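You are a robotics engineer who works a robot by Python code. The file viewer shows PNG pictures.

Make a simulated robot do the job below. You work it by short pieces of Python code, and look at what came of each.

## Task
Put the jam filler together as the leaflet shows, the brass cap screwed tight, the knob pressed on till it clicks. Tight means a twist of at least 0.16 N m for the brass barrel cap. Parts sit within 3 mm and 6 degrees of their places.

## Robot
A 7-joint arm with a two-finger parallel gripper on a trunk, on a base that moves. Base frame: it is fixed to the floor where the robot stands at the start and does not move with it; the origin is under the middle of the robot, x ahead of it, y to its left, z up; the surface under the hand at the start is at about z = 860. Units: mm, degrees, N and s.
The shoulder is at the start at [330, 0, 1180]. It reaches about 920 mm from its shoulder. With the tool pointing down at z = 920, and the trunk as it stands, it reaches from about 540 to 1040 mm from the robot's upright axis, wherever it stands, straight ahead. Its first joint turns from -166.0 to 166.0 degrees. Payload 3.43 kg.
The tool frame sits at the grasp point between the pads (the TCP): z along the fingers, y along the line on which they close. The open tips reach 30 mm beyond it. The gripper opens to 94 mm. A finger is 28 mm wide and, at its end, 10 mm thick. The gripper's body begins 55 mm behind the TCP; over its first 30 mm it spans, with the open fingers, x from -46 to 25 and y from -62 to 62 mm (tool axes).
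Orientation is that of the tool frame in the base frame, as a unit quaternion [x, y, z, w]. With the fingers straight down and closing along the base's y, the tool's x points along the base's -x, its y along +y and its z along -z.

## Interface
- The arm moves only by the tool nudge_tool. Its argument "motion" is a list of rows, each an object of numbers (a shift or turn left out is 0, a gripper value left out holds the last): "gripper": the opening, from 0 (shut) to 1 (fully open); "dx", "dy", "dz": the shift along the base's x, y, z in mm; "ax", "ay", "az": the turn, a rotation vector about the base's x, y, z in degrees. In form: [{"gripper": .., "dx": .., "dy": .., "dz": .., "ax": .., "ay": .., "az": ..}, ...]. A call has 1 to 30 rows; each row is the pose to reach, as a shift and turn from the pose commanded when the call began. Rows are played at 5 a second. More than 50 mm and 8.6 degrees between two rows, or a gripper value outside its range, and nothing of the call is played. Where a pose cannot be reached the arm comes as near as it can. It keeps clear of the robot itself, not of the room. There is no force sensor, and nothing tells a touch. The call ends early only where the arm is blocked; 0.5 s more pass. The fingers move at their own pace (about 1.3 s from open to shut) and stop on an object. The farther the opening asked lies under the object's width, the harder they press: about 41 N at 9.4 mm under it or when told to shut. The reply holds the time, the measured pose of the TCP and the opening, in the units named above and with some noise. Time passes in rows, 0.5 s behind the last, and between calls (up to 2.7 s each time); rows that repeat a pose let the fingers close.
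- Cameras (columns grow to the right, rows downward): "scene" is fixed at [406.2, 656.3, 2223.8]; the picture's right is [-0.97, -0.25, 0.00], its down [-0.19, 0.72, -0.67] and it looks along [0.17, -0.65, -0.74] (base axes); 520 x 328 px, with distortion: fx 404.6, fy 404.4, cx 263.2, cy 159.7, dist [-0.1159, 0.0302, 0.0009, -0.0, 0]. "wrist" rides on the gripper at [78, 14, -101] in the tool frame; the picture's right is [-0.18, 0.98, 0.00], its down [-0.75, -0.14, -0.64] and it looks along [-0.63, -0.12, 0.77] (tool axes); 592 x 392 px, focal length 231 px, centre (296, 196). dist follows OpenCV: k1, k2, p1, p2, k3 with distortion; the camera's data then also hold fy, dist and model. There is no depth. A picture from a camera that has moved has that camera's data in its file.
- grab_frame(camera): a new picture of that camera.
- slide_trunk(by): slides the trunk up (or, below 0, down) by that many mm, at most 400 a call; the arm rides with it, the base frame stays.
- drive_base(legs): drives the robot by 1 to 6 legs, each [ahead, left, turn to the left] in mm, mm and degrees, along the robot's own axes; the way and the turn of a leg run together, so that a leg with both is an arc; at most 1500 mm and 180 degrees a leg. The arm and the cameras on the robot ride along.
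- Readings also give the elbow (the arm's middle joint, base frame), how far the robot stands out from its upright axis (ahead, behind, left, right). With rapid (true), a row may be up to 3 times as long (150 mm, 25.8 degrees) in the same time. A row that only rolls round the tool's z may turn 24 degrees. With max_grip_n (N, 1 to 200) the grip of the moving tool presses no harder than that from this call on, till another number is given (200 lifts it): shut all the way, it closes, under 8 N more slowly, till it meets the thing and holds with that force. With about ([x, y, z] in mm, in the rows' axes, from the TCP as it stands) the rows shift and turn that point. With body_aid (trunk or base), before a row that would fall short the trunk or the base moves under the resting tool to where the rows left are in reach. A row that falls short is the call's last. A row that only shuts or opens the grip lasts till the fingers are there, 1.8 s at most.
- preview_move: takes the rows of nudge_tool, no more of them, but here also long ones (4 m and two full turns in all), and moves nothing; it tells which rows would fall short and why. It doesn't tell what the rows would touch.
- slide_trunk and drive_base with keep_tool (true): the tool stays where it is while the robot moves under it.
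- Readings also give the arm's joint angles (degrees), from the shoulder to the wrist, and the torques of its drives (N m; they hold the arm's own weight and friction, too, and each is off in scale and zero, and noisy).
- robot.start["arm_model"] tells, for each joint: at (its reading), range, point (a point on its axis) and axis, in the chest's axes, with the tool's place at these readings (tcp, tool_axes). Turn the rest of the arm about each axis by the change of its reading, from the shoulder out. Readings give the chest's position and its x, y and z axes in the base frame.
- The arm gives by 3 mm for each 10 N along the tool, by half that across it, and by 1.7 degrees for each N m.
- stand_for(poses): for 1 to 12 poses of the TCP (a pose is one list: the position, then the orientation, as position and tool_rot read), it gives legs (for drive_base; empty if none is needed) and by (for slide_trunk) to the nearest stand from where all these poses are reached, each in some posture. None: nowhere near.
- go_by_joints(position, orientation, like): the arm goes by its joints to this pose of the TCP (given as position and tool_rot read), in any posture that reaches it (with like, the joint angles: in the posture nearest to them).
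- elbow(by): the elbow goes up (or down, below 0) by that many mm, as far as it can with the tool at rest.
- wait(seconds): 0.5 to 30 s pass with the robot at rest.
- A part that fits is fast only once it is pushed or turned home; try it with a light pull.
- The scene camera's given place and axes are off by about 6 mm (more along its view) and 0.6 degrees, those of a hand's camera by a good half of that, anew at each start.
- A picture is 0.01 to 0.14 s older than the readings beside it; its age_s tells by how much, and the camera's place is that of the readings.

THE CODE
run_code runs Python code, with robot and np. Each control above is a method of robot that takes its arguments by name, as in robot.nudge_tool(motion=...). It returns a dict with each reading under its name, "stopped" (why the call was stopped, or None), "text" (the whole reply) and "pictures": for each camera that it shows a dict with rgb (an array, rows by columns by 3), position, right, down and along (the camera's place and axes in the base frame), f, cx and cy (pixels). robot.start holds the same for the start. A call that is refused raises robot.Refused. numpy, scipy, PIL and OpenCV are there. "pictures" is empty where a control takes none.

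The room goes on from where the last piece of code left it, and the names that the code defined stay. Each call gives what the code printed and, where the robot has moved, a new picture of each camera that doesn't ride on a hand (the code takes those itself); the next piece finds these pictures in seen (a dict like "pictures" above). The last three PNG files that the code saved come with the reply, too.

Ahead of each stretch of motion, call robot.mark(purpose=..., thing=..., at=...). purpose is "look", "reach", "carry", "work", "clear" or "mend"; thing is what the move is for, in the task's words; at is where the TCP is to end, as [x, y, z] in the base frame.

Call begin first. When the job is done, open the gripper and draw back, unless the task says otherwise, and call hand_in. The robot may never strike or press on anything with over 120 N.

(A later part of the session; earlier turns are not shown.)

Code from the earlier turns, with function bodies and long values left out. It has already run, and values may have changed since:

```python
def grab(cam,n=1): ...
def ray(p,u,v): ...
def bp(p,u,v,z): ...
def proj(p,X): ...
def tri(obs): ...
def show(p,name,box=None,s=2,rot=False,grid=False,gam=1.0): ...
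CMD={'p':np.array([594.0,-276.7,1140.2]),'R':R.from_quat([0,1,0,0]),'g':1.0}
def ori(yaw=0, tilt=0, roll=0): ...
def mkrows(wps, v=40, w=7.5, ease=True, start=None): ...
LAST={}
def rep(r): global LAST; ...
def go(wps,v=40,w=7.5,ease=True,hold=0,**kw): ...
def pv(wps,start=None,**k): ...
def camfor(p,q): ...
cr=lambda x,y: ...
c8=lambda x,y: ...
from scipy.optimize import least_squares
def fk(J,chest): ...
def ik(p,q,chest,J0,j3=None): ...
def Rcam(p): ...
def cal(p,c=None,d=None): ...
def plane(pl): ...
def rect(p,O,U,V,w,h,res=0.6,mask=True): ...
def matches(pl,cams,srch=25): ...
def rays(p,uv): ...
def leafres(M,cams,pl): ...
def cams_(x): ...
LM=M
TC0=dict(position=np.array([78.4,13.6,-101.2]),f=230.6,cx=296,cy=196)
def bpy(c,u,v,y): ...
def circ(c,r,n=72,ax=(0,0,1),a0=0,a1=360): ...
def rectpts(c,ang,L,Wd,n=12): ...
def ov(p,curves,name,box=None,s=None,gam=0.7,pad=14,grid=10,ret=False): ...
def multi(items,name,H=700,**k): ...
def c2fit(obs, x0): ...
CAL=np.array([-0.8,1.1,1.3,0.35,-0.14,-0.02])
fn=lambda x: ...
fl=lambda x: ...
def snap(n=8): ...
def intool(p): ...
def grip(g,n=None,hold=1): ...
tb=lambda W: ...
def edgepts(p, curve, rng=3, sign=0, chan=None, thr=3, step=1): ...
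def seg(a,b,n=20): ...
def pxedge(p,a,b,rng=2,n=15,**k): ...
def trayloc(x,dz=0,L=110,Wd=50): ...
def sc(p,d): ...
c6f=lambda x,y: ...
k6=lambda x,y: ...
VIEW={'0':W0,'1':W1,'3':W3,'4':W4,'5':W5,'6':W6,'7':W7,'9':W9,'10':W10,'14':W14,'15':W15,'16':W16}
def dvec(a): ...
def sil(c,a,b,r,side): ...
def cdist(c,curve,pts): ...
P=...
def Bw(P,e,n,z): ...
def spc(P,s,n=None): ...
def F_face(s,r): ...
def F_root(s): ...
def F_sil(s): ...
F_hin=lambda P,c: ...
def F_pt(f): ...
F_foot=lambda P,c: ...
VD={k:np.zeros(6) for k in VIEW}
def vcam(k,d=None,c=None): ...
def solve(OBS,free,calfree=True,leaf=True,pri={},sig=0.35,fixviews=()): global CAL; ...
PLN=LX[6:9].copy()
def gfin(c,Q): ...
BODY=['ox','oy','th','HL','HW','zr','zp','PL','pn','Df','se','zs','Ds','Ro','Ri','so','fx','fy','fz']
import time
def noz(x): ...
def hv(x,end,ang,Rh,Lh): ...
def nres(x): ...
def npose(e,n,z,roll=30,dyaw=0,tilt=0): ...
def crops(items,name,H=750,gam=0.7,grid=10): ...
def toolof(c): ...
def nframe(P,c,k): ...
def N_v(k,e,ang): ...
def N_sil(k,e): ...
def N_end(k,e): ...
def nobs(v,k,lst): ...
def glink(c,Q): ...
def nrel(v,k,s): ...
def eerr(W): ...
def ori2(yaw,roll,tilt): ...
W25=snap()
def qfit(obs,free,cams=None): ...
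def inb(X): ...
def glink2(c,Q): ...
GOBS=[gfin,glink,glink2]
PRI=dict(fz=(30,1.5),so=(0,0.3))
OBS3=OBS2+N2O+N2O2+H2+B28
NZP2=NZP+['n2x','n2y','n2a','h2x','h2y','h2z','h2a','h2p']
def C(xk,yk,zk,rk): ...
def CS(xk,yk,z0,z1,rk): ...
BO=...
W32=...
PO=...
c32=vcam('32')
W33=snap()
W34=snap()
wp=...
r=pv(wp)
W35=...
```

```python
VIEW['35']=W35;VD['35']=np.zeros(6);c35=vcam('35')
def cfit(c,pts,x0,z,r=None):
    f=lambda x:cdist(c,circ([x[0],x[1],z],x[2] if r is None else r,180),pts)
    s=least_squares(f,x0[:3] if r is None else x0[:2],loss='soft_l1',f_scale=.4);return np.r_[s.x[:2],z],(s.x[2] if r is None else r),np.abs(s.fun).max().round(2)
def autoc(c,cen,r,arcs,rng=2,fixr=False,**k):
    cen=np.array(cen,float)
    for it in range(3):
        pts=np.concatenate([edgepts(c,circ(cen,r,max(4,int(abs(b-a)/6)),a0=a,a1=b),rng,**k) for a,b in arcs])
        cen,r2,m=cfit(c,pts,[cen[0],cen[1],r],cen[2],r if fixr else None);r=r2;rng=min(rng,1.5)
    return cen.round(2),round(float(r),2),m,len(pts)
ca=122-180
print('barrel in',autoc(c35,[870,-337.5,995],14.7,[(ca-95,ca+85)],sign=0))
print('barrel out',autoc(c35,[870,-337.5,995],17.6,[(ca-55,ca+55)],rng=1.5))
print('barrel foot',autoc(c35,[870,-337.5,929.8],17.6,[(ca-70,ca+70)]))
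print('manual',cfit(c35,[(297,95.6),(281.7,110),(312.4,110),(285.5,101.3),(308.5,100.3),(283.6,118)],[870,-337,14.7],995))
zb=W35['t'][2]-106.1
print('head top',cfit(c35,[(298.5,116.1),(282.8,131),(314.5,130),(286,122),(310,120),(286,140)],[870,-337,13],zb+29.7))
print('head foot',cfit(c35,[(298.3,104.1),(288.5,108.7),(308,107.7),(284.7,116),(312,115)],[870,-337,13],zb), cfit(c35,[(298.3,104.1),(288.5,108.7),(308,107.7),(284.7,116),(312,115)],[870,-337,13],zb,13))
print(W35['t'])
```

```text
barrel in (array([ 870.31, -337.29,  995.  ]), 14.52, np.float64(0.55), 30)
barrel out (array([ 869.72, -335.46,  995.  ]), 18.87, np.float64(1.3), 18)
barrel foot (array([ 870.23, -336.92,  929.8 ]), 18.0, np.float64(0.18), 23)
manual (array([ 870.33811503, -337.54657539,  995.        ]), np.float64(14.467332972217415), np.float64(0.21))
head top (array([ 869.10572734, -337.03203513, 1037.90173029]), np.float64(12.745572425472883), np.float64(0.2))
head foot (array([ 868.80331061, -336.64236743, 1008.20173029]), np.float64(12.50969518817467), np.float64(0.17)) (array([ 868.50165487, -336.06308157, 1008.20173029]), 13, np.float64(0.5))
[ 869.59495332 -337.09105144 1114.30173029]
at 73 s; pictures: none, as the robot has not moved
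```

```python
pb=CMD['p']+[1.4,-0.6,0]
go([((pb[0],pb[1],1106),None,None),((pb[0],pb[1],1092),None,None)],v=7,ease=False)
if abs(LAST['position'][2]-1092)<2.5:
    go([((pb[0],pb[1],1048),None,None)],v=14,ease=False)
    if abs(LAST['position'][2]-1048)<2.5: go([((pb[0],pb[1],1034.5),None,None)],v=6,ease=False)
W36=snap();crops([(W36,(250,70,350,230))],'a.png',H=960,gam=0.9)
```

```text
t 73.9 pos [871.8, -337.7, 1091.8] err [ 0.4 -0.6 -0.2] rot err [-0.04  0.16 -0.15] gap 10.5 stopped None
  J [39.1, 99.4, -83.6, 89.1, 99.5, -96.7, -70.6] T [0.35, 16.39, 6.63, -1.0, -1.36, 0.13, 0.22] elbow [586.4, -526.8, 1253.8] chest [282.3, -327.4, 1190.8]
t 75.1 pos [872.7, -338.0, 1048.1] err [ 1.3 -0.9  0.1] rot err [-0.14  0.21 -0.31] gap 10.5 stopped None
  J [39.5, 96.2, -86.8, 91.1, 96.3, -93.3, -69.8] T [-0.67, 16.2, 6.71, -0.7, -1.11, 0.22, 0.16] elbow [589.4, -535.6, 1231.9] chest [282.3, -327.0, 1189.7]
t 75.8 pos [872.1, -337.1, 1037.3] err [0.7 0.  2.8] rot err [-0.2   0.11 -0.15] gap 10.5 stopped None
  J [39.6, 95.2, -87.4, 91.5, 95.2, -92.7, -69.5] T [-0.36, 14.2, 5.42, -0.02, -0.7, 0.61, 0.21] elbow [587.5, -535.0, 1225.4] chest [282.1, -327.0, 1189.8]
pic-cmd [-0.64 -1.1   2.92] [-0.31  0.12 -0.23] read-cmd [0.7 0.  2.8] [-0.2   0.11 -0.15]
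at 76 s; pictures: scene, a.png
```

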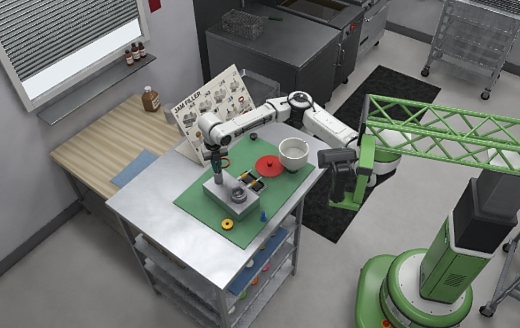

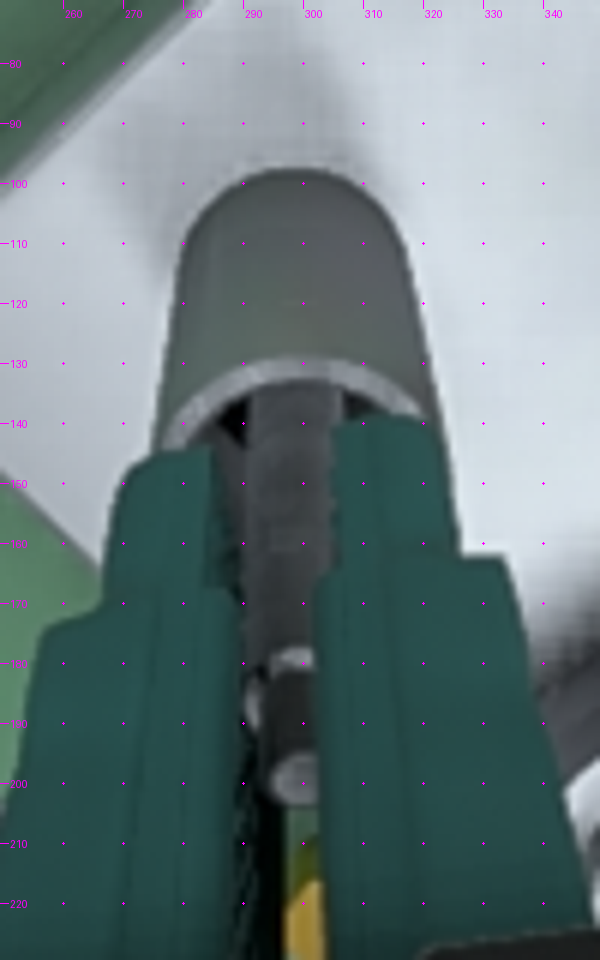

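```python
V=[(237.5,45.7),(251.3,45.7),(262.7,54),(271,67.5),(271.7,81),(266.3,92),(256.5,98.3),(244,98.3),(233,92.3),(225.3,81),(222.8,67),(227,54.5)]
for z in (887,891):
    X=np.array([bp(c32,*v,z) for v in V]);cc=X.mean(0);d=X-cc;ang=np.degrees(np.arctan2(d[:,1],d[:,0]))
    print(z,cc.round(2),np.linalg.norm(d,axis=1).round(1),np.degrees(np.angle(np.exp(1j*np.radians(ang*12)).mean()))/12)
print(tri([(c32,247.3,74),(vcam('0'),371,176.7),(vcam('25'),206,186.5)]))
robot.mark(purpose="clear",thing="piston",at=[871,-337,1090])
go([((pb[0],pb[1],1037),None,0.2),((pb[0],pb[1],1037),None,0.33)],v=3,ease=False,hold=1)
go([((pb[0],pb[1],1088),None,0.45)],v=22)
W37=snap();crops([(W37,(255,70,345,180))],'a.png',H=1100,gam=0.9);crops([(W25,(175,150,240,210)),(W33,(195,30,285,120))],'b.png',H=720)
```

```text
887 [ 783.37 -173.73  887.  ] [23.9 24.  23.2 23.8 23.8 23.5 23.4 23.5 23.8 23.6 23.5 23.4] 9.061555253317708
891 [ 782.54 -174.45  891.  ] [23.5 23.6 22.9 23.4 23.4 23.2 23.  23.1 23.4 23.2 23.2 23. ] 9.061555253317717
(array([ 783.48278644, -172.71432271,  885.68659879]), [array([0.6, 0.9]), array([ 0.1, -0.2]), array([-1.4, -0.2])])
t 76.7 pos [872.4, -337.3, 1036.8] err [ 1.  -0.2 -0.2] rot err [-0.2   0.11 -0.15] gap 30.7 stopped None
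  J [39.6, 95.1, -87.4, 91.5, 95.1, -92.7, -69.5] T [0.7, 16.26, 6.6, -0.83, -1.25, 0.04, 0.19] elbow [589.5, -533.6, 1224.3] chest [282.2, -326.9, 1189.6]
t 78.1 pos [872.1, -336.8, 1088.4] err [0.7 0.3 0.4] rot err [-0.2   0.11 -0.31] gap 42.5 stopped None
  J [39.2, 98.8, -83.8, 89.9, 98.7, -96.3, -70.0] T [0.95, 16.27, 6.56, -1.06, -1.21, -0.01, 0.23] elbow [588.7, -532.1, 1254.4] chest [282.7, -328.2, 1189.8]
pic-cmd [-2.45 -0.45 -0.34] [-0.37 -0.01 -0.19] read-cmd [0.7 0.3 0.4] [-0.2   0.11 -0.31]
at 78 s; pictures: scene, a.png, b.png
```

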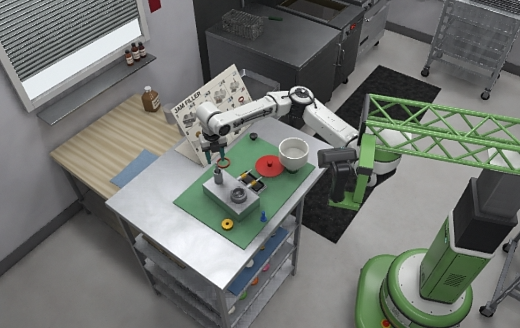

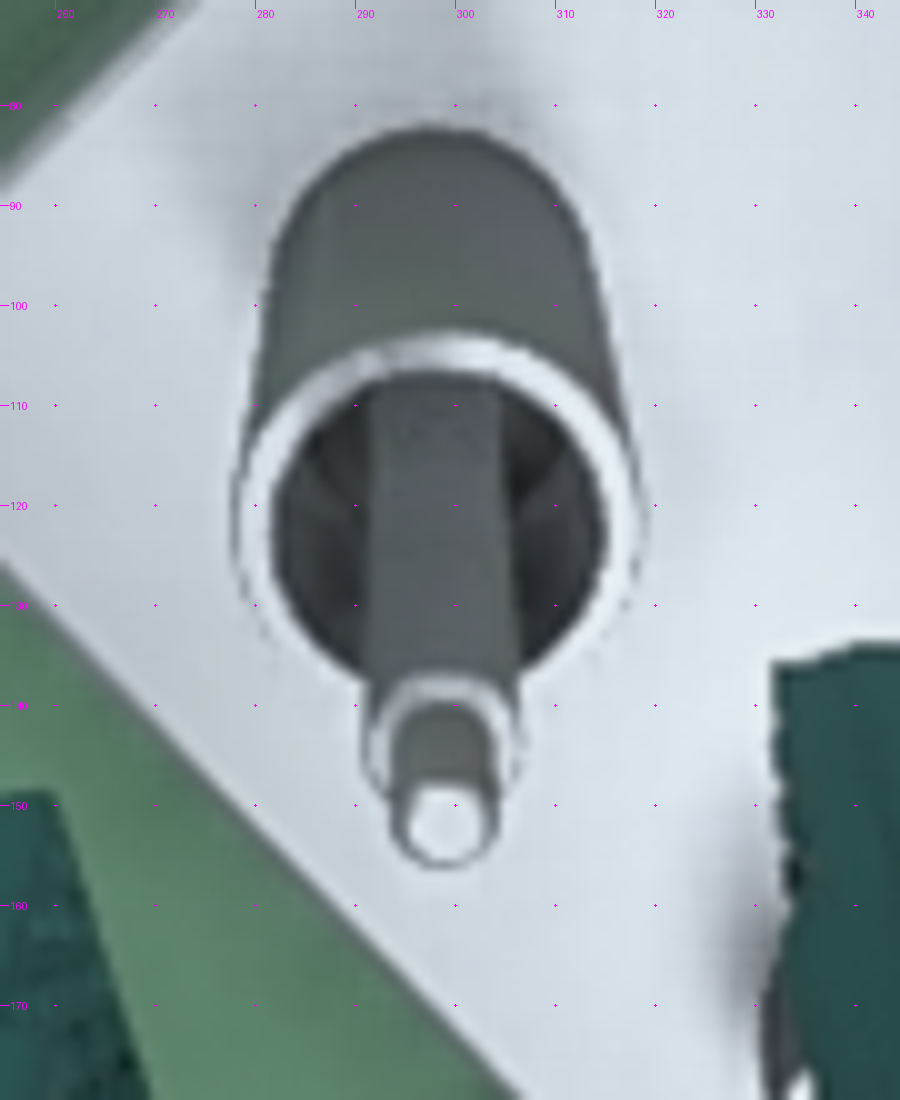

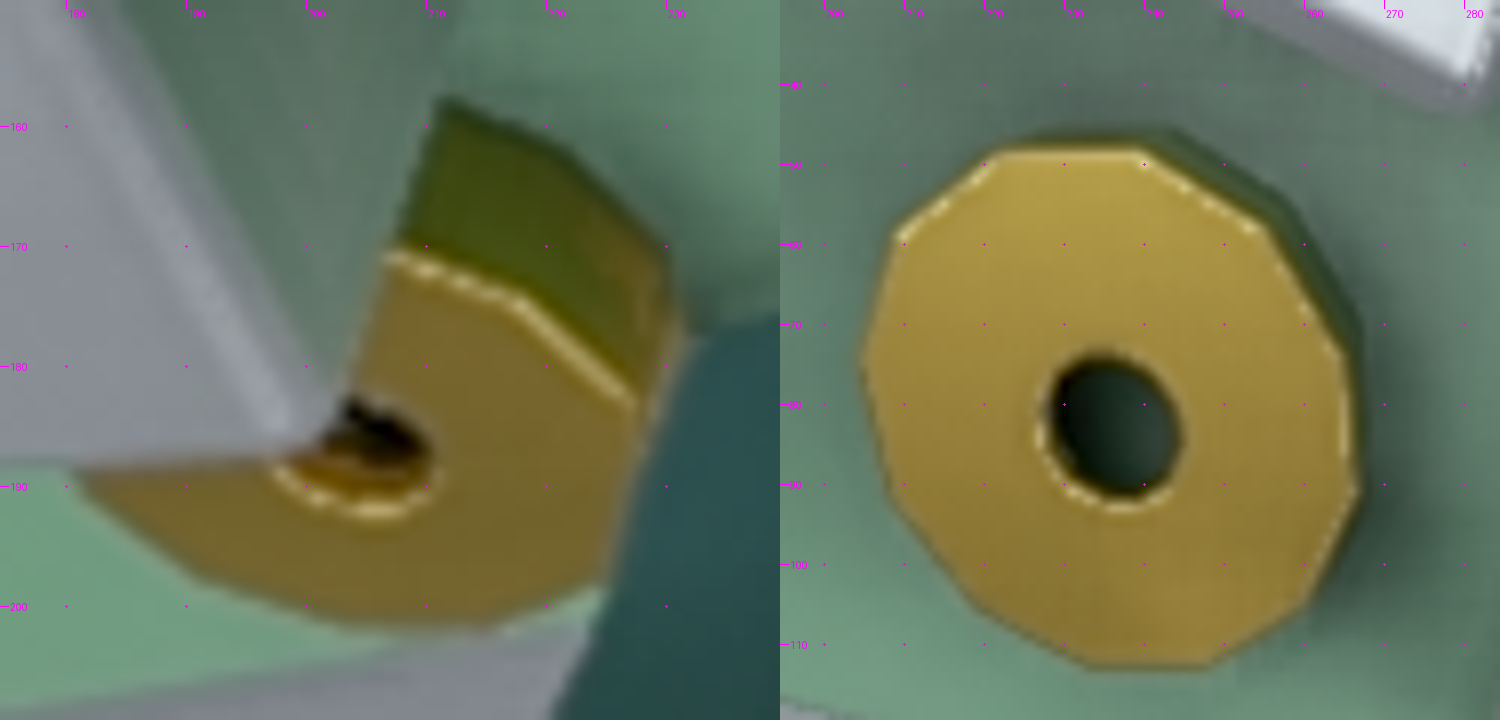

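```python
VIEW['37']=W37;VD['37']=np.zeros(6);c37=vcam('37')
b37=cfit(c37,[(298.5,106.4),(281.6,122),(315.3,121),(286,111.3),(310.5,110.3),(287,135),(310,134.7)],[870,-337,14.5],995);print(b37)
print('shoulder',cfit(c37,[(298.7,136.9),(290.7,144),(307,143.5),(292.5,139.2),(305,139)],[870,-337,6],1032.5),'tip',cfit(c37,[(299,147.8),(294.8,152),(303.2,152),(299,155.6)],[870,-337,3],1045))
robot.mark(purpose="reach",thing="brass cap",at=[783.3,-173.8,903])
wp=[((850,-295,1090),ori(145),0.55),((797,-192,1025),ori(210),0.64),((783.5,-173,955),ori(234),0.64)]
r=pv(wp,w=8.3);print(ik(np.array([783.5,-173,903]),ori(234),LAST['chest position'],[30,88,-100,105,85,-80,-150],-100))
if 'every row' in r['text']:
    go(wp,v=42,w=8.3)
    W38=snap();show(W38,'a.png',None,2.5);crops([(W38,(255,85,345,175))],'b.png',H=990,gam=0.9)
```

```text
(array([ 870.37439814, -337.54386543,  995.        ]), np.float64(14.588900098403352), np.float64(0.39))
shoulder (array([ 870.11880813, -336.68450937, 1032.5       ]), np.float64(6.045785764969603), np.float64(0.22)) tip (array([ 870.39316238, -337.32992743, 1045.        ]), np.float64(2.958745693077876), np.float64(0.08))
15 every row is in reach
(array([  28.8,   86.4, -100. ,  107.6,   83.5,  -81.6, -154.5]), np.float64(0.0), array([ 624., -474., 1160.]))
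t 82.1 pos [786.1, -174.0, 954.1] err [ 2.6 -1.  -0.9] rot err [-0.2  -0.1   0.16] gap 59.5 stopped None
  J [29.7, 86.6, -91.7, 108.7, 86.0, -89.7, -154.9] T [0.86, 14.46, 6.9, 0.8, -1.25, 0.05, 0.16] elbow [622.5, -479.0, 1164.2] chest [281.4, -326.8, 1189.5]
pic-cmd [ 0.43 -2.7  -0.44] [-0.23 -0.11  0.19] read-cmd [ 2.6 -1.  -0.9] [-0.2  -0.1   0.16]
at 82 s; pictures: scene, a.png, b.png
```

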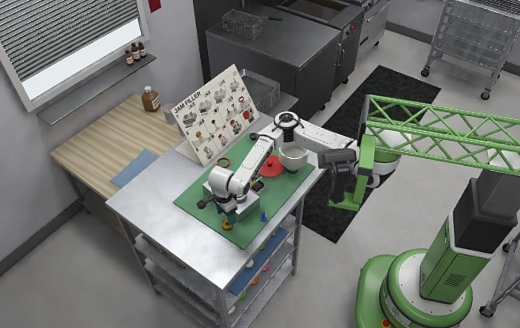

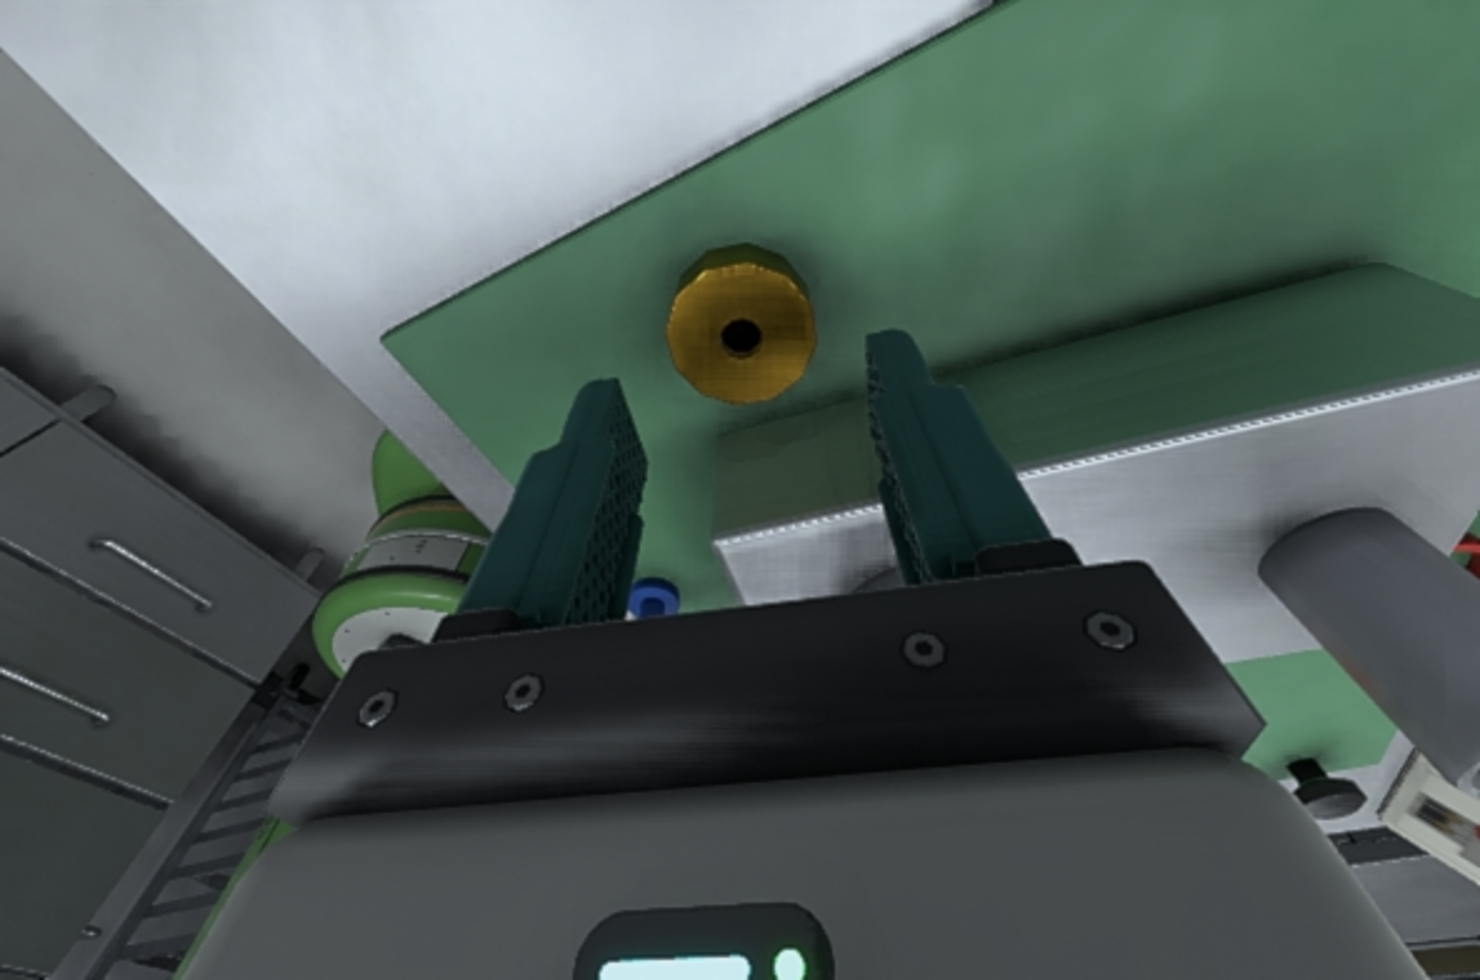

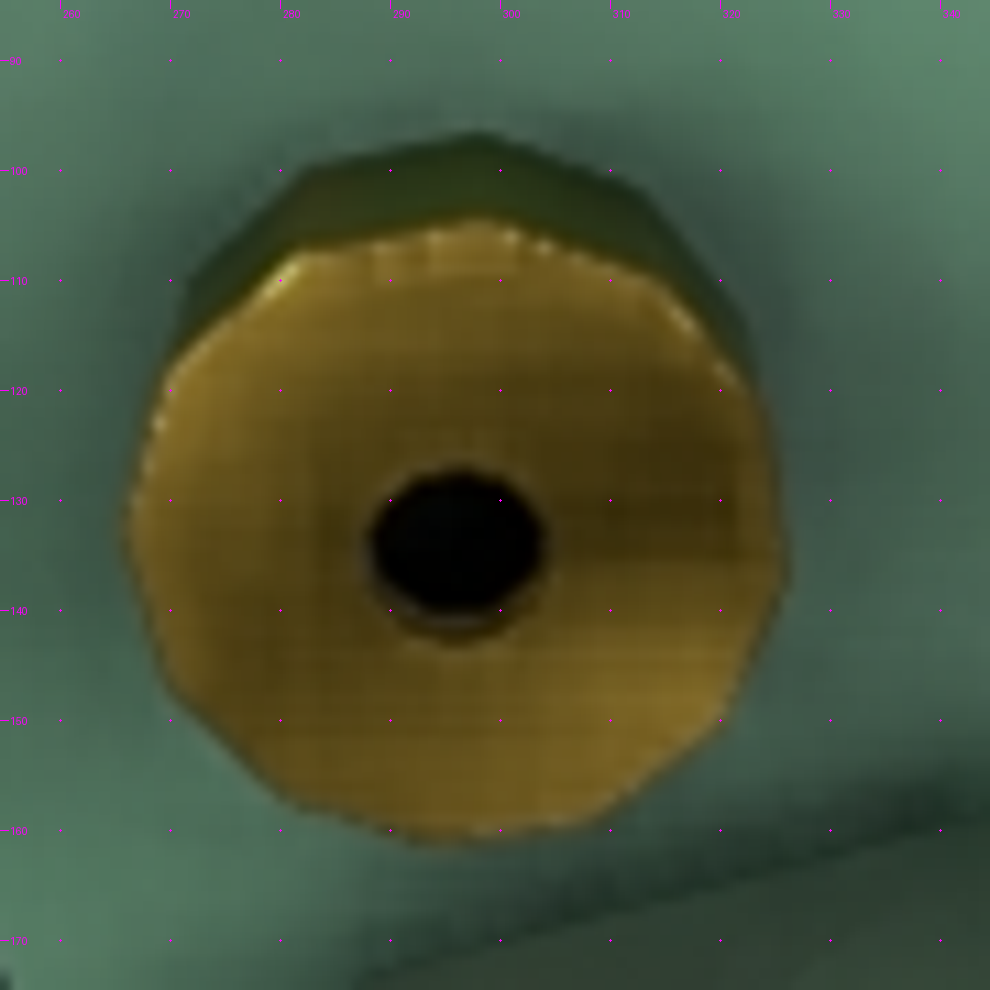

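```python
VIEW.update({'38':W38,'33':W33});VD['38']=np.zeros(6);VD['33']=np.zeros(6)
P.update(cx=783.3,cy=-173.8,cz=888,cR=23.7,ca=9,cz0=871)
def poly(zk): return lambda P,c:np.array([[P['cx'],P['cy'],P[zk]]+P['cR']*dvec(P['ca']+30*k) for k in range(13)])
def vtx(v,uv,zk):
    c=vcam(v);k=int(np.argmin(np.linalg.norm(proj(c,poly(zk)(P,c))-uv,axis=1)));return (v,lambda P,c:poly(zk)(P,c)[k:k+1],[uv])
CO=[vtx('32',u,'cz') for u in V]+[vtx('38',u,'cz') for u in [(281.7,107.4),(298.5,104.4),(314.3,109.6),(324,121.5),(326.6,137),(320,150.5),(308,159.3),(293.5,161.6),(280,157.5),(269.7,147.2),(265.7,133),(269.7,118.3)]]
CO+=[vtx('38',u,'cz0') for u in [(282.3,99.7),(298,96.4),(312.7,101.5),(271.3,110)]]+[vtx('33',u,'cz') for u in [(221.5,48),(240,47.8),(255.3,58),(265.3,74),(267,91),(260.3,105),(248.3,113.3),(233,113),(218.7,105.5),(208,92),(204.3,74),(208.7,58.8)]]
qfit(CO,['cx','cy','cz','cR','ca','cz0'])
c38=vcam('38');print('hole',cfit(c38,[(296.3,126.6),(287.8,134),(304.4,134.3),(296,143.3)],[783,-173,7],P['cz']));print(W38['t'])
qfit(CO[12:28],['cx','cy','cR'])
```

```text
{'cx': 783.83, 'cy': -173.57, 'cz': 885.18, 'cR': 23.81, 'ca': 9.41, 'cz0': 867.46} rms 0.34 max 0.9
hole (array([ 783.85640241, -173.58671699,  885.18312639]), np.float64(6.695228342594862), np.float64(0.3))
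[ 785.01681803 -174.85238022  954.32756045]
{'cx': 783.79, 'cy': -173.48, 'cR': 23.7} rms 0.24 max 0.6
at 82 s; pictures: none, as the robot has not moved
```

```python
from scipy.optimize._numdiff import approx_derivative,group_columns
import scipy.sparse as sp
def solve2(OBS,free,pri={},sig=0.35,extra=None,nfev=12):
    global CAL
    ks=sorted({o[0] for o in OBS}|set('013456'));n=len(free)
    x0=np.r_[[P[f] for f in free],CAL,PLN,np.concatenate([VD[k] for k in ks])]
    def f(x):
        global CAL
        keep=CAL;CAL=x[n:n+6]
        Q=dict(P);Q.update(zip(free,x[:n]));cams={k:vcam(k,x[n+9+6*i:n+15+6*i]) for i,k in enumerate(ks)}
        out=[cdist(cams[o[0]],o[1](Q,cams[o[0]]),o[2])/sig*(o[3] if len(o)>3 else 1) for o in OBS]
        out.append(leafres(LM,[cams[k] for k in '013456'],x[n+6:n+9])/0.25);out+=[x[n:n+3]/3,x[n+3:n+6]/0.4]
        for i,k in enumerate(ks): out.append(x[n+9+6*i:n+15+6*i]/((1 if 't' in VIEW[k] else 1.4)*np.array([.55,.55,.45,.06,.06,.06])))
        out.append([(Q[k]-v[0])/v[1] for k,v in pri.items()]);out+=[g(cal(TC0),Q) for g in GOBS]
        if extra: out.append(extra(Q))
        CAL=keep;f.out=out;return np.concatenate(out)
    f0=f(x0);lens=[len(o) for o in f.out];off=np.r_[0,np.cumsum(lens)];S=np.zeros((len(f0),len(x0)),bool);S[:,:n+9]=True
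    for j,o in enumerate(OBS): i=ks.index(o[0]);S[off[j]:off[j+1],n+9+6*i:n+15+6*i]=True
    j=len(OBS)
    for k in '013456': i=ks.index(k);S[off[j]:off[j+1],n+9+6*i:n+15+6*i]=True
    for i in range(len(ks)): S[off[j+3+i]:off[j+4+i],n+9+6*i:n+15+6*i]=True
    S=sp.csr_matrix(S);gr=group_columns(S)
    s=least_squares(f,x0,jac=lambda x:approx_derivative(f,x,method='2-point',abs_step=1e-4,sparsity=(S,gr)).toarray(),loss='soft_l1',max_nfev=nfev);x=s.x;f(x)
    sd=np.sqrt(np.diag(np.linalg.pinv(s.jac.T@s.jac)));P.update(zip(free,map(float,x[:n])));CAL=x[n:n+6].copy();PLN[:]=x[n+6:n+9]
    for i,k in enumerate(ks): VD[k]=x[n+9+6*i:n+15+6*i].copy()
    print({k:(round(P[k],2),round(float(sd[i]),2)) for i,k in enumerate(free)});print('CAL',CAL.round(2),sd[n:n+6].round(2));print({k:VD[k][:3].round(1).tolist() for k in ks})
    print('bad',[(i,o[0],(r*sig).round(1).tolist()) for i,(o,r) in enumerate(zip(OBS,f.out)) if np.abs(r).max()*sig>1.2])
B35=[('35',C('bx','by','bz','bRi'),[(297,95.6),(281.7,110),(312.4,110),(285.5,101.3),(308.5,100.3),(283.6,118)]),('35',C('bx','by','zt','bR'),edgepts(c35,circ([870.23,-336.92,929.8],18,6,a0=ca-70,a1=ca+70),2)),
('37',C('bx','by','bz','bRi'),[(298.5,106.4),(281.6,122),(315.3,121),(286,111.3),(310.5,110.3),(287,135),(310,134.7)]),('37',C('bx','by','zt','bR'),edgepts(c37,circ([870.23,-336.92,929.8],18,6,a0=ca-70,a1=ca+70),2)),
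('38',C('bx','by','zt','bR'),edgepts(c38,circ([870.23,-336.92,929.8],18,8,a0=30,a1=150),3))]
OBS4=OBS3+BO+B35+CO+PO
FREE4=BODY+NZP2+['bx','by','bz','bR','bRi','zt','cx','cy','cz','cR','ca','cz0','px','py','pzh','pRh','pRr','pzs','pzt','pRt','zm']
ex=lambda Q:np.array([(Q['cz0']-Q['zm'])/0.3,(Q['zt']-Q['zm']-60.1)/0.4,(Q['n1z']-Q['zm']-9.5)/0.3,(Q['zp']-Q['zm']-3)/1.0])
t0=time.time();solve2(OBS4,FREE4,pri=PRI,extra=ex);print(time.time()-t0)
```

```text
{'ox': (750.92, 0.27), 'oy': (-407.7, 0.26), 'th': (-29.24, 0.09), 'HL': (111.66, 0.31), 'HW': (52.02, 0.22), 'zr': (880.02, 0.71), 'zp': (873.1, 0.7), 'PL': (127.34, 0.3), 'pn': (-31.77, 0.17), 'Df': (59.9, 0.19), 'se': (30.17, 0.09), 'zs': (914.32, 0.66), 'Ds': (34.76, 0.17), 'Ro': (10.47, 0.05), 'Ri': (7.56, 0.07), 'so': (0.12, 0.12), 'fx': (13.94, 0.35), 'fy': (1.29, 0.37), 'fz': (29.42, 0.86), 'n1x': (629.12, 0.29), 'n1y': (-309.0, 0.41), 'n1z': (879.81, 0.76), 'n1a': (78.5, 0.2), 'Rh': (10.88, 0.09), 'Lh': (25.49, 0.19), 'Rs': (5.89, 0.09), 'Ls': (24.56, 0.3), 'Rt': (3.46, 0.16), 'Lt': (39.99, 0.27), 'h1x': (-5.69, 0.49), 'h1y': (-0.0, 0.24), 'h1z': (26.18, 0.87), 'h1a': (0.08, 0.25), 'h1p': (-0.23, 0.61), 'n2x': (680.81, 0.78), 'n2y': (-164.55, 0.64), 'n2a': (67.24, 0.23), 'h2x': (-6.07, 0.71), 'h2y': (-0.1, 0.27), 'h2z': (26.59, 1.08), 'h2a': (0.6, 0.37), 'h2p': (9.51, 0.75), 'bx': (870.32, 0.37), 'by': (-337.31, 0.3), 'bz': (995.45, 0.66), 'bR': (17.66, 0.1), 'bRi': (14.65, 0.08), 'zt': (930.3, 0.7), 'cx': (783.32, 0.34), 'cy': (-173.51, 0.36), 'cz': (887.51, 0.89), 'cR': (23.59, 0.1), 'ca': (9.31, 0.16), 'cz0': (870.17, 0.8), 'px': (739.02, 0.35), 'py': (-135.54, 0.58), 'pzh': (900.49, 0.89), 'pRh': (13.03, 0.15), 'pRr': (5.85, 0.11), 'pzs': (972.69, 0.87), 'pzt': (984.54, 0.9), 'pRt': (2.98, 0.14), 'zm': (870.23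, 0.74)}
CAL [-0.85  0.46  2.26  0.39 -0.14 -0.01] [0.26 0.46 0.5  0.06 0.06 0.06]
{'0': [0.1, 1.3, 0.0], '1': [0.1, -0.0, 0.1], '10': [0.8, 0.4, -0.3], '15': [-0.2, 0.1, 0.1], '16': [-0.0, -0.4, 0.1], '17': [0.2, -0.2, -0.0], '19': [-0.2, 0.1, 0.2], '25': [-0.6, 0.0, -0.2], '26': [0.6, -0.0, 0.2], '28': [0.0, 0.3, -0.2], '3': [-0.3, -0.2, -0.8], '31': [0.1, 0.0, 0.1], '32': [0.0, -0.1, -0.1], '33': [-0.0, 0.4, -0.2], '35': [0.2, -0.2, 0.0], '37': [0.1, -0.1, 0.1], '38': [-0.8, -0.3, 0.4], '4': [0.1, -0.1, 0.7], '5': [-0.2, -0.4, 0.8], '6': [1.0, 0.9, -0.8], '9': [-0.5, -0.5, -0.4]}
bad [(12, '16', [-1.7, 0.6]), (26, '16', [0.3, 0.5, -0.2, 1.5, 0.2]), (66, '16', [-0.3, 1.3, -0.6, 1.1]), (110, '28', [-0.2, -0.1, -0.5, 1.7]), (122, '15', [-0.7, -1.4, -0.0, -0.2])]
71.61070418357849
at 82 s; pictures: none, as the robot has not moved
```

```python
go([((782.7,-171.9,935),ori(234.2),0.62),((782.7,-171.9,904),None,0.62)],v=22)
W39=snap()
grip(0.0,30)
W40=snap()
crops([(W39,(245,100,355,220)),(W40,(245,100,355,220))],'a.png',H=840,gam=0.8)
```

```text
t 84.0 pos [782.3, -173.0, 904.5] err [-0.4 -1.1  0.5] rot err [-0.41  0.05 -0.2 ] gap 73.7 stopped None
  J [29.2, 82.4, -96.5, 107.3, 80.7, -86.4, -155.2] T [0.09, 14.53, 6.88, 1.13, -1.21, 0.03, 0.15] elbow [618.1, -472.7, 1141.2] chest [281.6, -327.7, 1190.2]
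pic-cmd [ 0.42 -2.07  0.68] [-0.33 -0.09 -0.03] read-cmd [-0.4 -1.1  0.5] [-0.41  0.05 -0.2 ]
t 86.3 pos [783.1, -172.5, 905.8] err [ 0.4 -0.6  1.8] rot err [-0.36 -0.05 -0.1 ] gap 45.0 stopped None
  J [29.4, 82.4, -96.5, 107.6, 80.5, -86.4, -155.1] T [0.44, 14.26, 6.56, 1.35, -1.36, 0.2, 0.15] elbow [619.5, -474.7, 1138.1] chest [281.6, -327.7, 1190.2]
pic-cmd [-0.75 -2.67  0.32] [-0.2  -0.23 -0.1 ] read-cmd [ 0.4 -0.6  1.8] [-0.36 -0.05 -0.1 ]
at 86 s; pictures: scene, a.png
```

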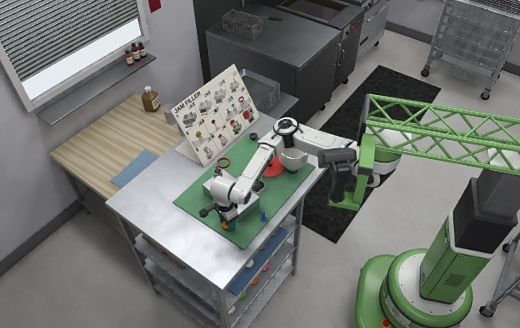

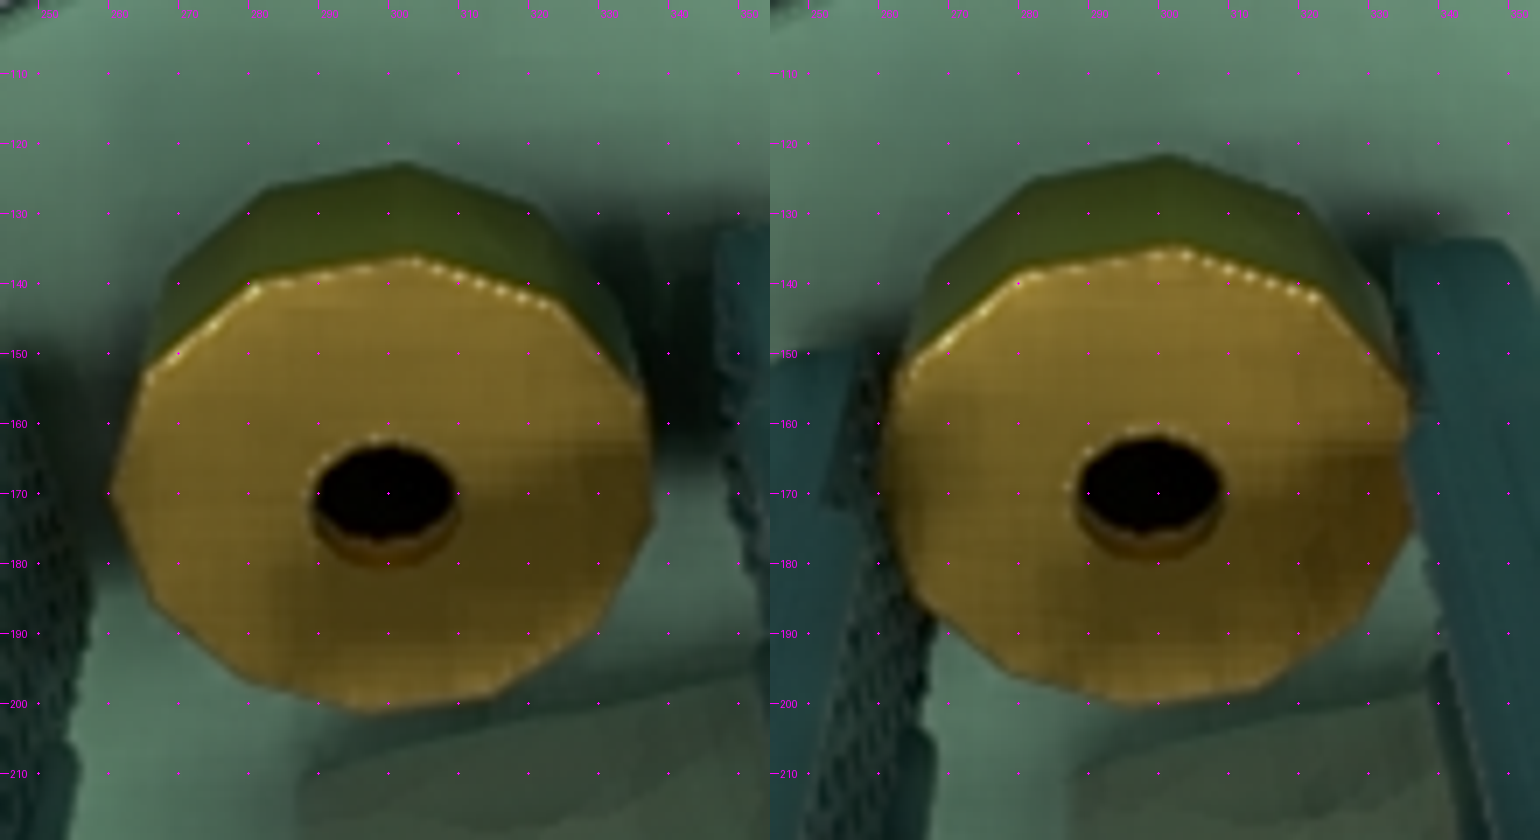

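```python
_mk=mkrows
def mkrows(wps,v=40,w=7.5,ease=True,start=None):
    # as before, but the opening changes in whole steps (small changes would go by way of a wider one)
    rows,end=_mk(wps,v,w,ease,start);st=start or CMD;G=[st['g']]+[x[2] for x in wps if x[2] is not None]
    k=0
    for r_ in rows:
        g=r_['gripper']
        while k+1<len(G) and (abs(G[k+1]-G[k])<1e-9 or (abs(g-G[k])>1e-6 and (g-G[k])*(G[k+1]-G[k])>0)): k+=1
        r_['gripper']=float(G[k])
    rows[-1]['gripper']=float(G[-1]);return rows,end
ct=intool(W40)
top=[(279.5,138.8),(303,134.8),(323,141.5),(335.3,155.5),(336.5,174),(329,188.3),(314.5,198.2),(296,200.7),(279,196),(266,185.5),(264,152.5)];bot=[(281.5,125.5),(301.7,121.7),(321,128),(267.5,137.7)]
def capres(x,R_=None):
    R_=R_ or x[4];o=[]
    for pts,dz in((top,0),(bot,x[5])):
        U=proj(ct,[np.array([x[0],x[1],x[2]+dz])+R_*dvec(x[3]+30*k) for k in range(12)])
        for u in pts: o+=list(U[np.argmin(np.linalg.norm(U-u,axis=1))]-u)
    return np.array(o)
s=least_squares(lambda x:np.r_[capres(x),(x[2]-17.3)/0.3],[0,0,17.3,15,23.6,17.5]);print(s.x.round(2),np.abs(s.fun).max());CH=s.x
print(least_squares(lambda x:capres(x,23.6),[0,0,17.3,15,23.6,17.5]).x.round(2))
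robot.mark(purpose="carry",thing="brass cap",at=[870.3,-337.3,1018])
wp=[((785,-177,985),None,None),((820,-240,1085),ori(224),None),((862,-322,1102),ori(214),None),((870.3,-336.3,1090),ori(212),None)]
r=pv(wp)
if 'every row' in r['text']:
    go(wp,v=38,w=7)
    W41=snap();show(W41,'a.png',None,2.5);crops([(W41,(255,70,345,200))],'b.png',H=1040,gam=0.9)
```

```text
[ 0.32 -0.15 17.3  14.46 23.59 18.21] 0.9941861974792232
[ 0.29 -0.16 17.35 14.46 25.85 18.22]
9 every row is in reach
t 88.8 pos [871.5, -336.5, 1090.0] err [ 1.2 -0.2  0. ] rot err [-0.35 -0.46 -0.09] gap 45.0 stopped None
  J [39.3, 97.0, -81.3, 90.4, 96.7, -98.5, -159.7] T [1.19, 16.35, 6.72, -0.73, -1.48, 0.17, 0.21] elbow [589.3, -532.2, 1239.8] chest [281.9, -328.4, 1189.0]
pic-cmd [-0.2  -3.14  0.32] [-0.27 -0.37 -0.05] read-cmd [ 1.2 -0.2  0. ] [-0.35 -0.46 -0.09]
at 89 s; pictures: scene, a.png, b.png
```

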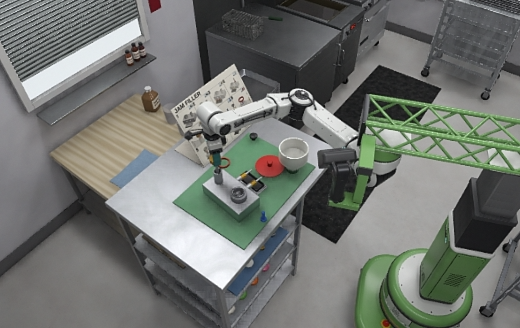

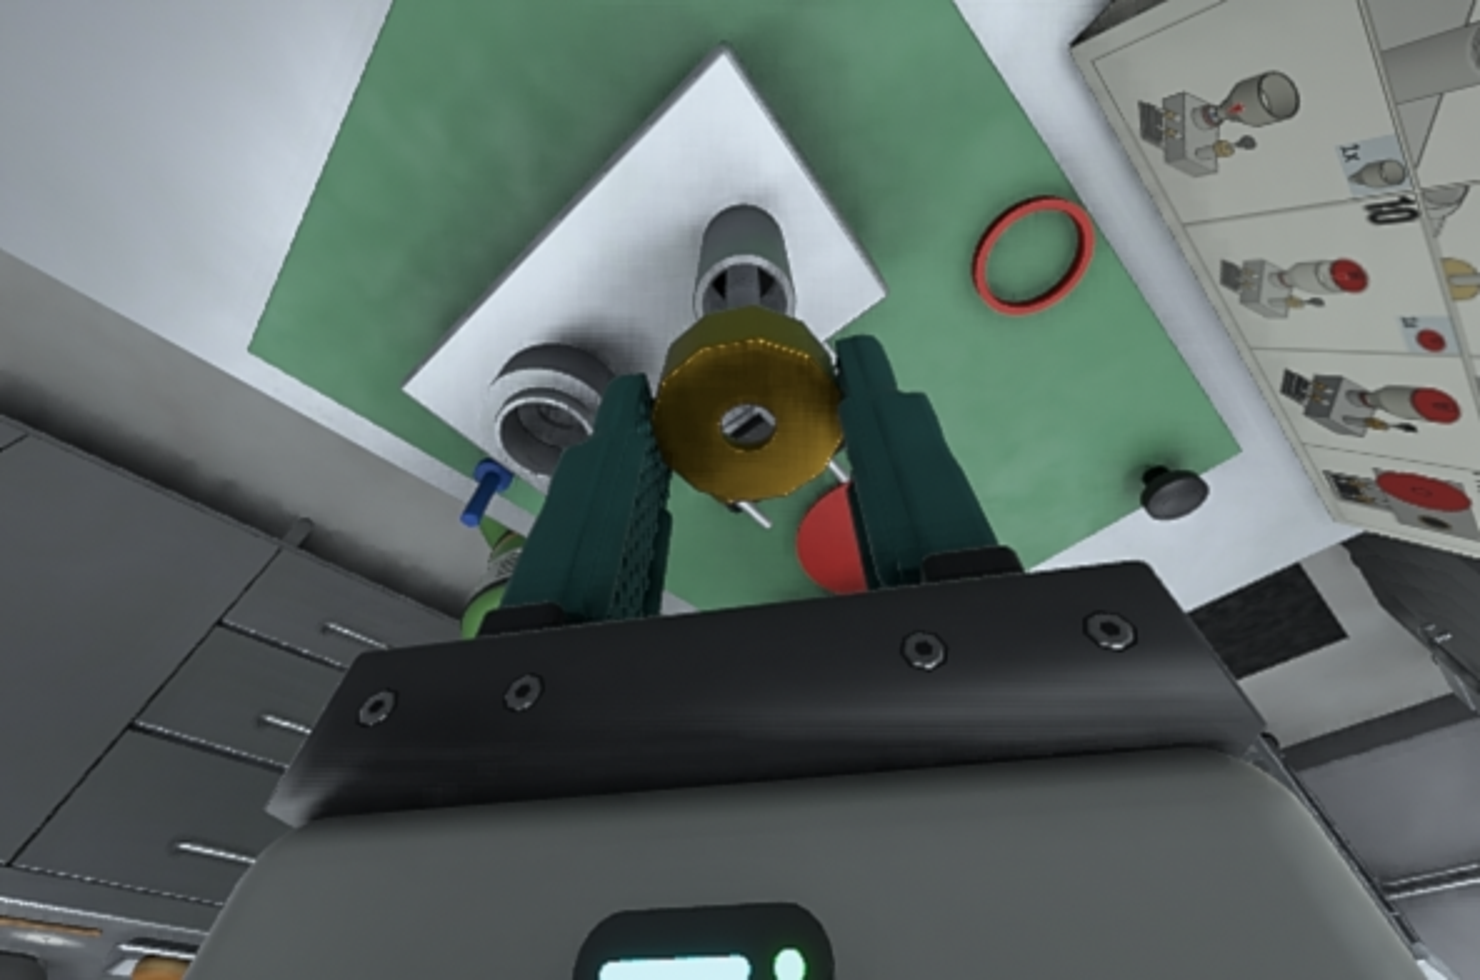

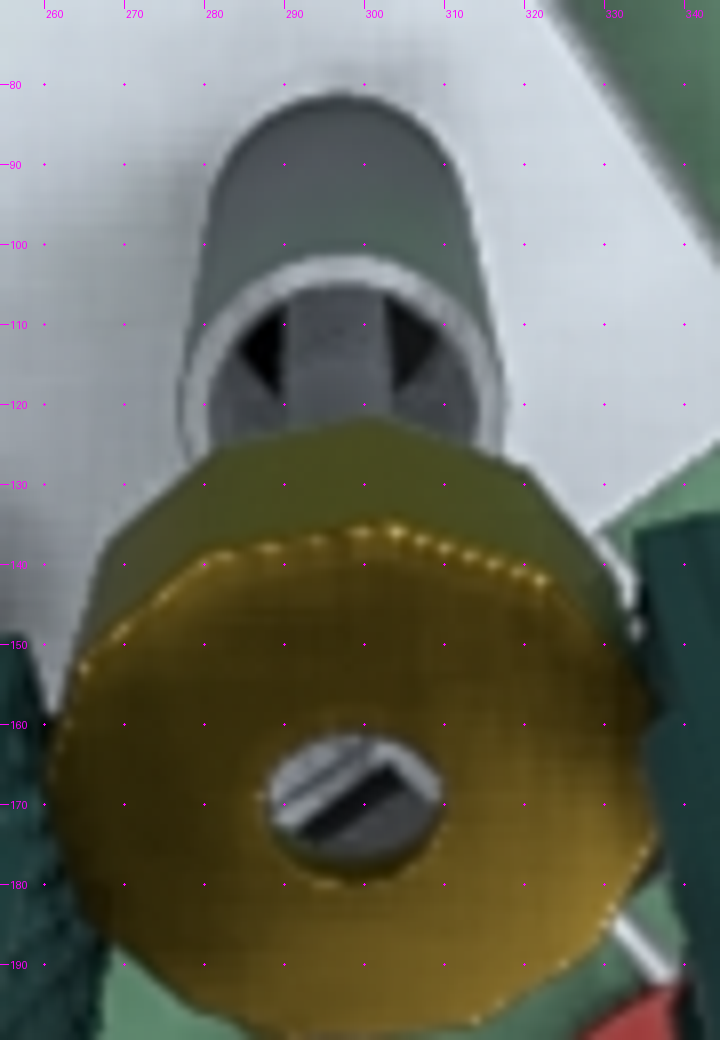

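```python
VIEW['41']=W41;VD['41']=np.zeros(6);c41=vcam('41')
bb=autoc(c41,[870.3,-337.3,995.4],14.6,[(32-85,32+85)]);print(bb,cfit(c41,[(297.5,105),(280.5,120),(314.3,120),(285,109.8),(309.5,109)],[870,-337,14.6],995.4),autoc(c41,[870.3,-337.3,930.3],17.9,[(32-70,32+70)]))
capw=W41['t']+W41['q'].apply([CH[0],CH[1],CH[2]+3]);print(capw)
rod=bb[0]+[-0.3,0.6,0];dl=(rod-capw)*[1,1,0];print(dl)
assert np.linalg.norm(dl)<3
pc=CMD['p']+dl
go([((pc[0],pc[1],1082),None,None),((pc[0],pc[1],1058),None,None)],v=8,ease=False)
W42=snap();crops([(W42,(255,90,345,210))],'a.png',H=1080,gam=0.8)
```

```text
(array([ 870.92, -337.69,  995.4 ]), 14.55, np.float64(0.51), 28) (array([ 871.12668542, -337.71971111,  995.4       ]), np.float64(14.717455569889921), np.float64(0.36)) (array([ 870.8 , -337.81,  930.3 ]), 17.97, np.float64(0.18), 23)
[ 871.14137509 -337.77974055 1069.86122988]
[-0.52137509  0.68974055 -0.        ]
t 90.0 pos [870.6, -338.0, 1058.6] err [ 0.8 -2.4  0.6] rot err [-0.35 -0.46 -0.06] gap 45.0 stopped None
  J [39.7, 94.2, -83.0, 91.9, 94.0, -96.9, -159.2] T [0.15, 16.67, 6.88, -0.63, -1.42, 0.19, 0.1] elbow [587.5, -534.3, 1220.3] chest [281.9, -328.4, 1189.0]
pic-cmd [ 0.06 -3.07  0.39] [-0.25 -0.46  0.09] read-cmd [ 0.82 -2.39  0.6 ] [-0.35 -0.46 -0.06]
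at 90 s; pictures: scene, a.png
```

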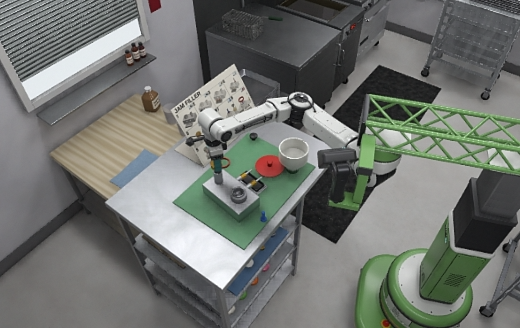

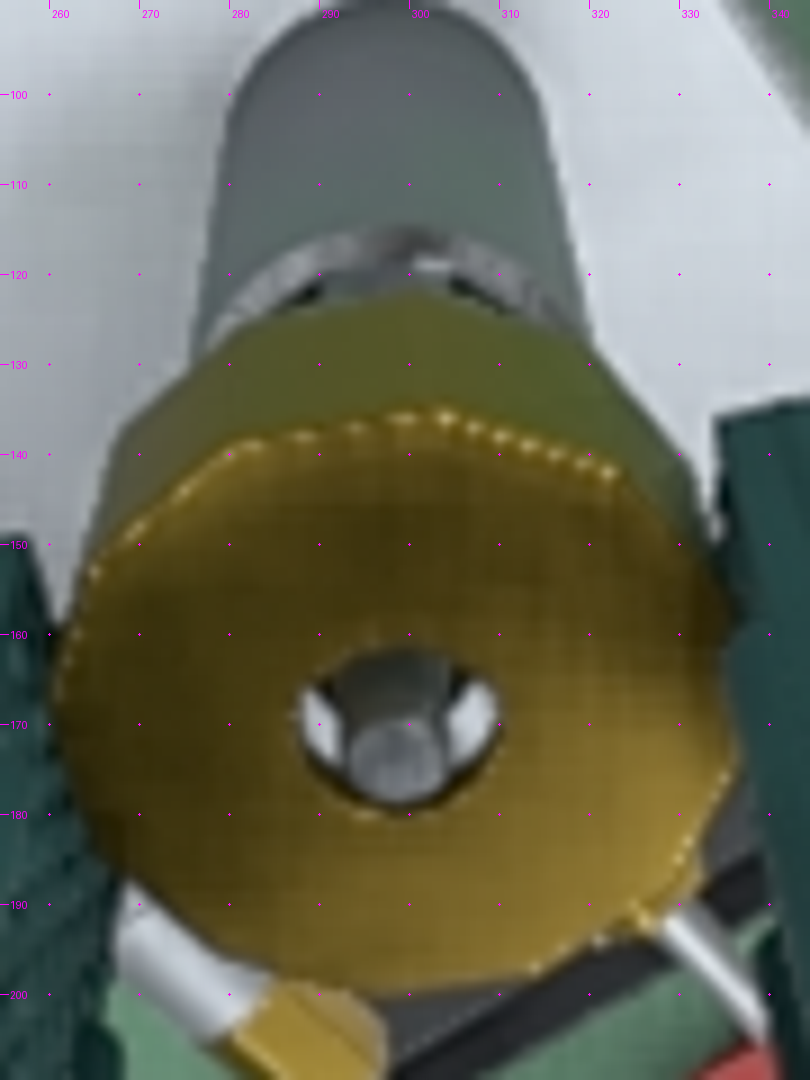

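```python
go([((pc[0],pc[1],1046),None,None)],v=5,ease=False)
if LAST['position'][2]-1046<2.2: go([((pc[0],pc[1],1033),None,None)],v=7,ease=False)
W43=snap();c43=cal(W43);crops([(W43,(255,90,345,215))],'a.png',H=1000,gam=0.8)
print(autoc(c43,[870.3,-337.3,930.3],17.9,[(32-70,32+70)]),W43['t']+W43['q'].apply([CH[0],CH[1],CH[2]+18]))
```

```text
t 90.9 pos [869.8, -336.1, 1046.1] err [ 0.  -0.5  0.1] rot err [-0.38 -0.35 -0.06] gap 45.0 stopped None
  J [39.9, 93.7, -84.4, 92.3, 93.5, -95.4, -159.1] T [0.57, 16.32, 6.63, -0.38, -1.47, 0.17, 0.17] elbow [588.4, -538.3, 1219.4] chest [281.9, -328.4, 1188.7]
t 91.7 pos [871.0, -336.8, 1033.6] err [ 1.2 -1.2  0.6] rot err [-0.35 -0.46 -0.06] gap 45.0 stopped None
  J [39.9, 92.5, -85.1, 92.5, 92.3, -94.7, -159.1] T [0.37, 16.95, 6.94, 0.22, -1.48, 0.09, 0.2] elbow [588.6, -535.6, 1209.1] chest [281.9, -328.4, 1188.8]
pic-cmd [ 0.09 -4.99 -0.84] [-0.3  -0.35 -0.05] read-cmd [ 1.22 -1.19  0.6 ] [-0.35 -0.46 -0.06]
(array([ 871.04, -338.25,  930.3 ]), 17.75, np.float64(0.26), 23) [ 870.87853544 -338.5966696   997.58066476]
at 92 s; pictures: scene, a.png
```

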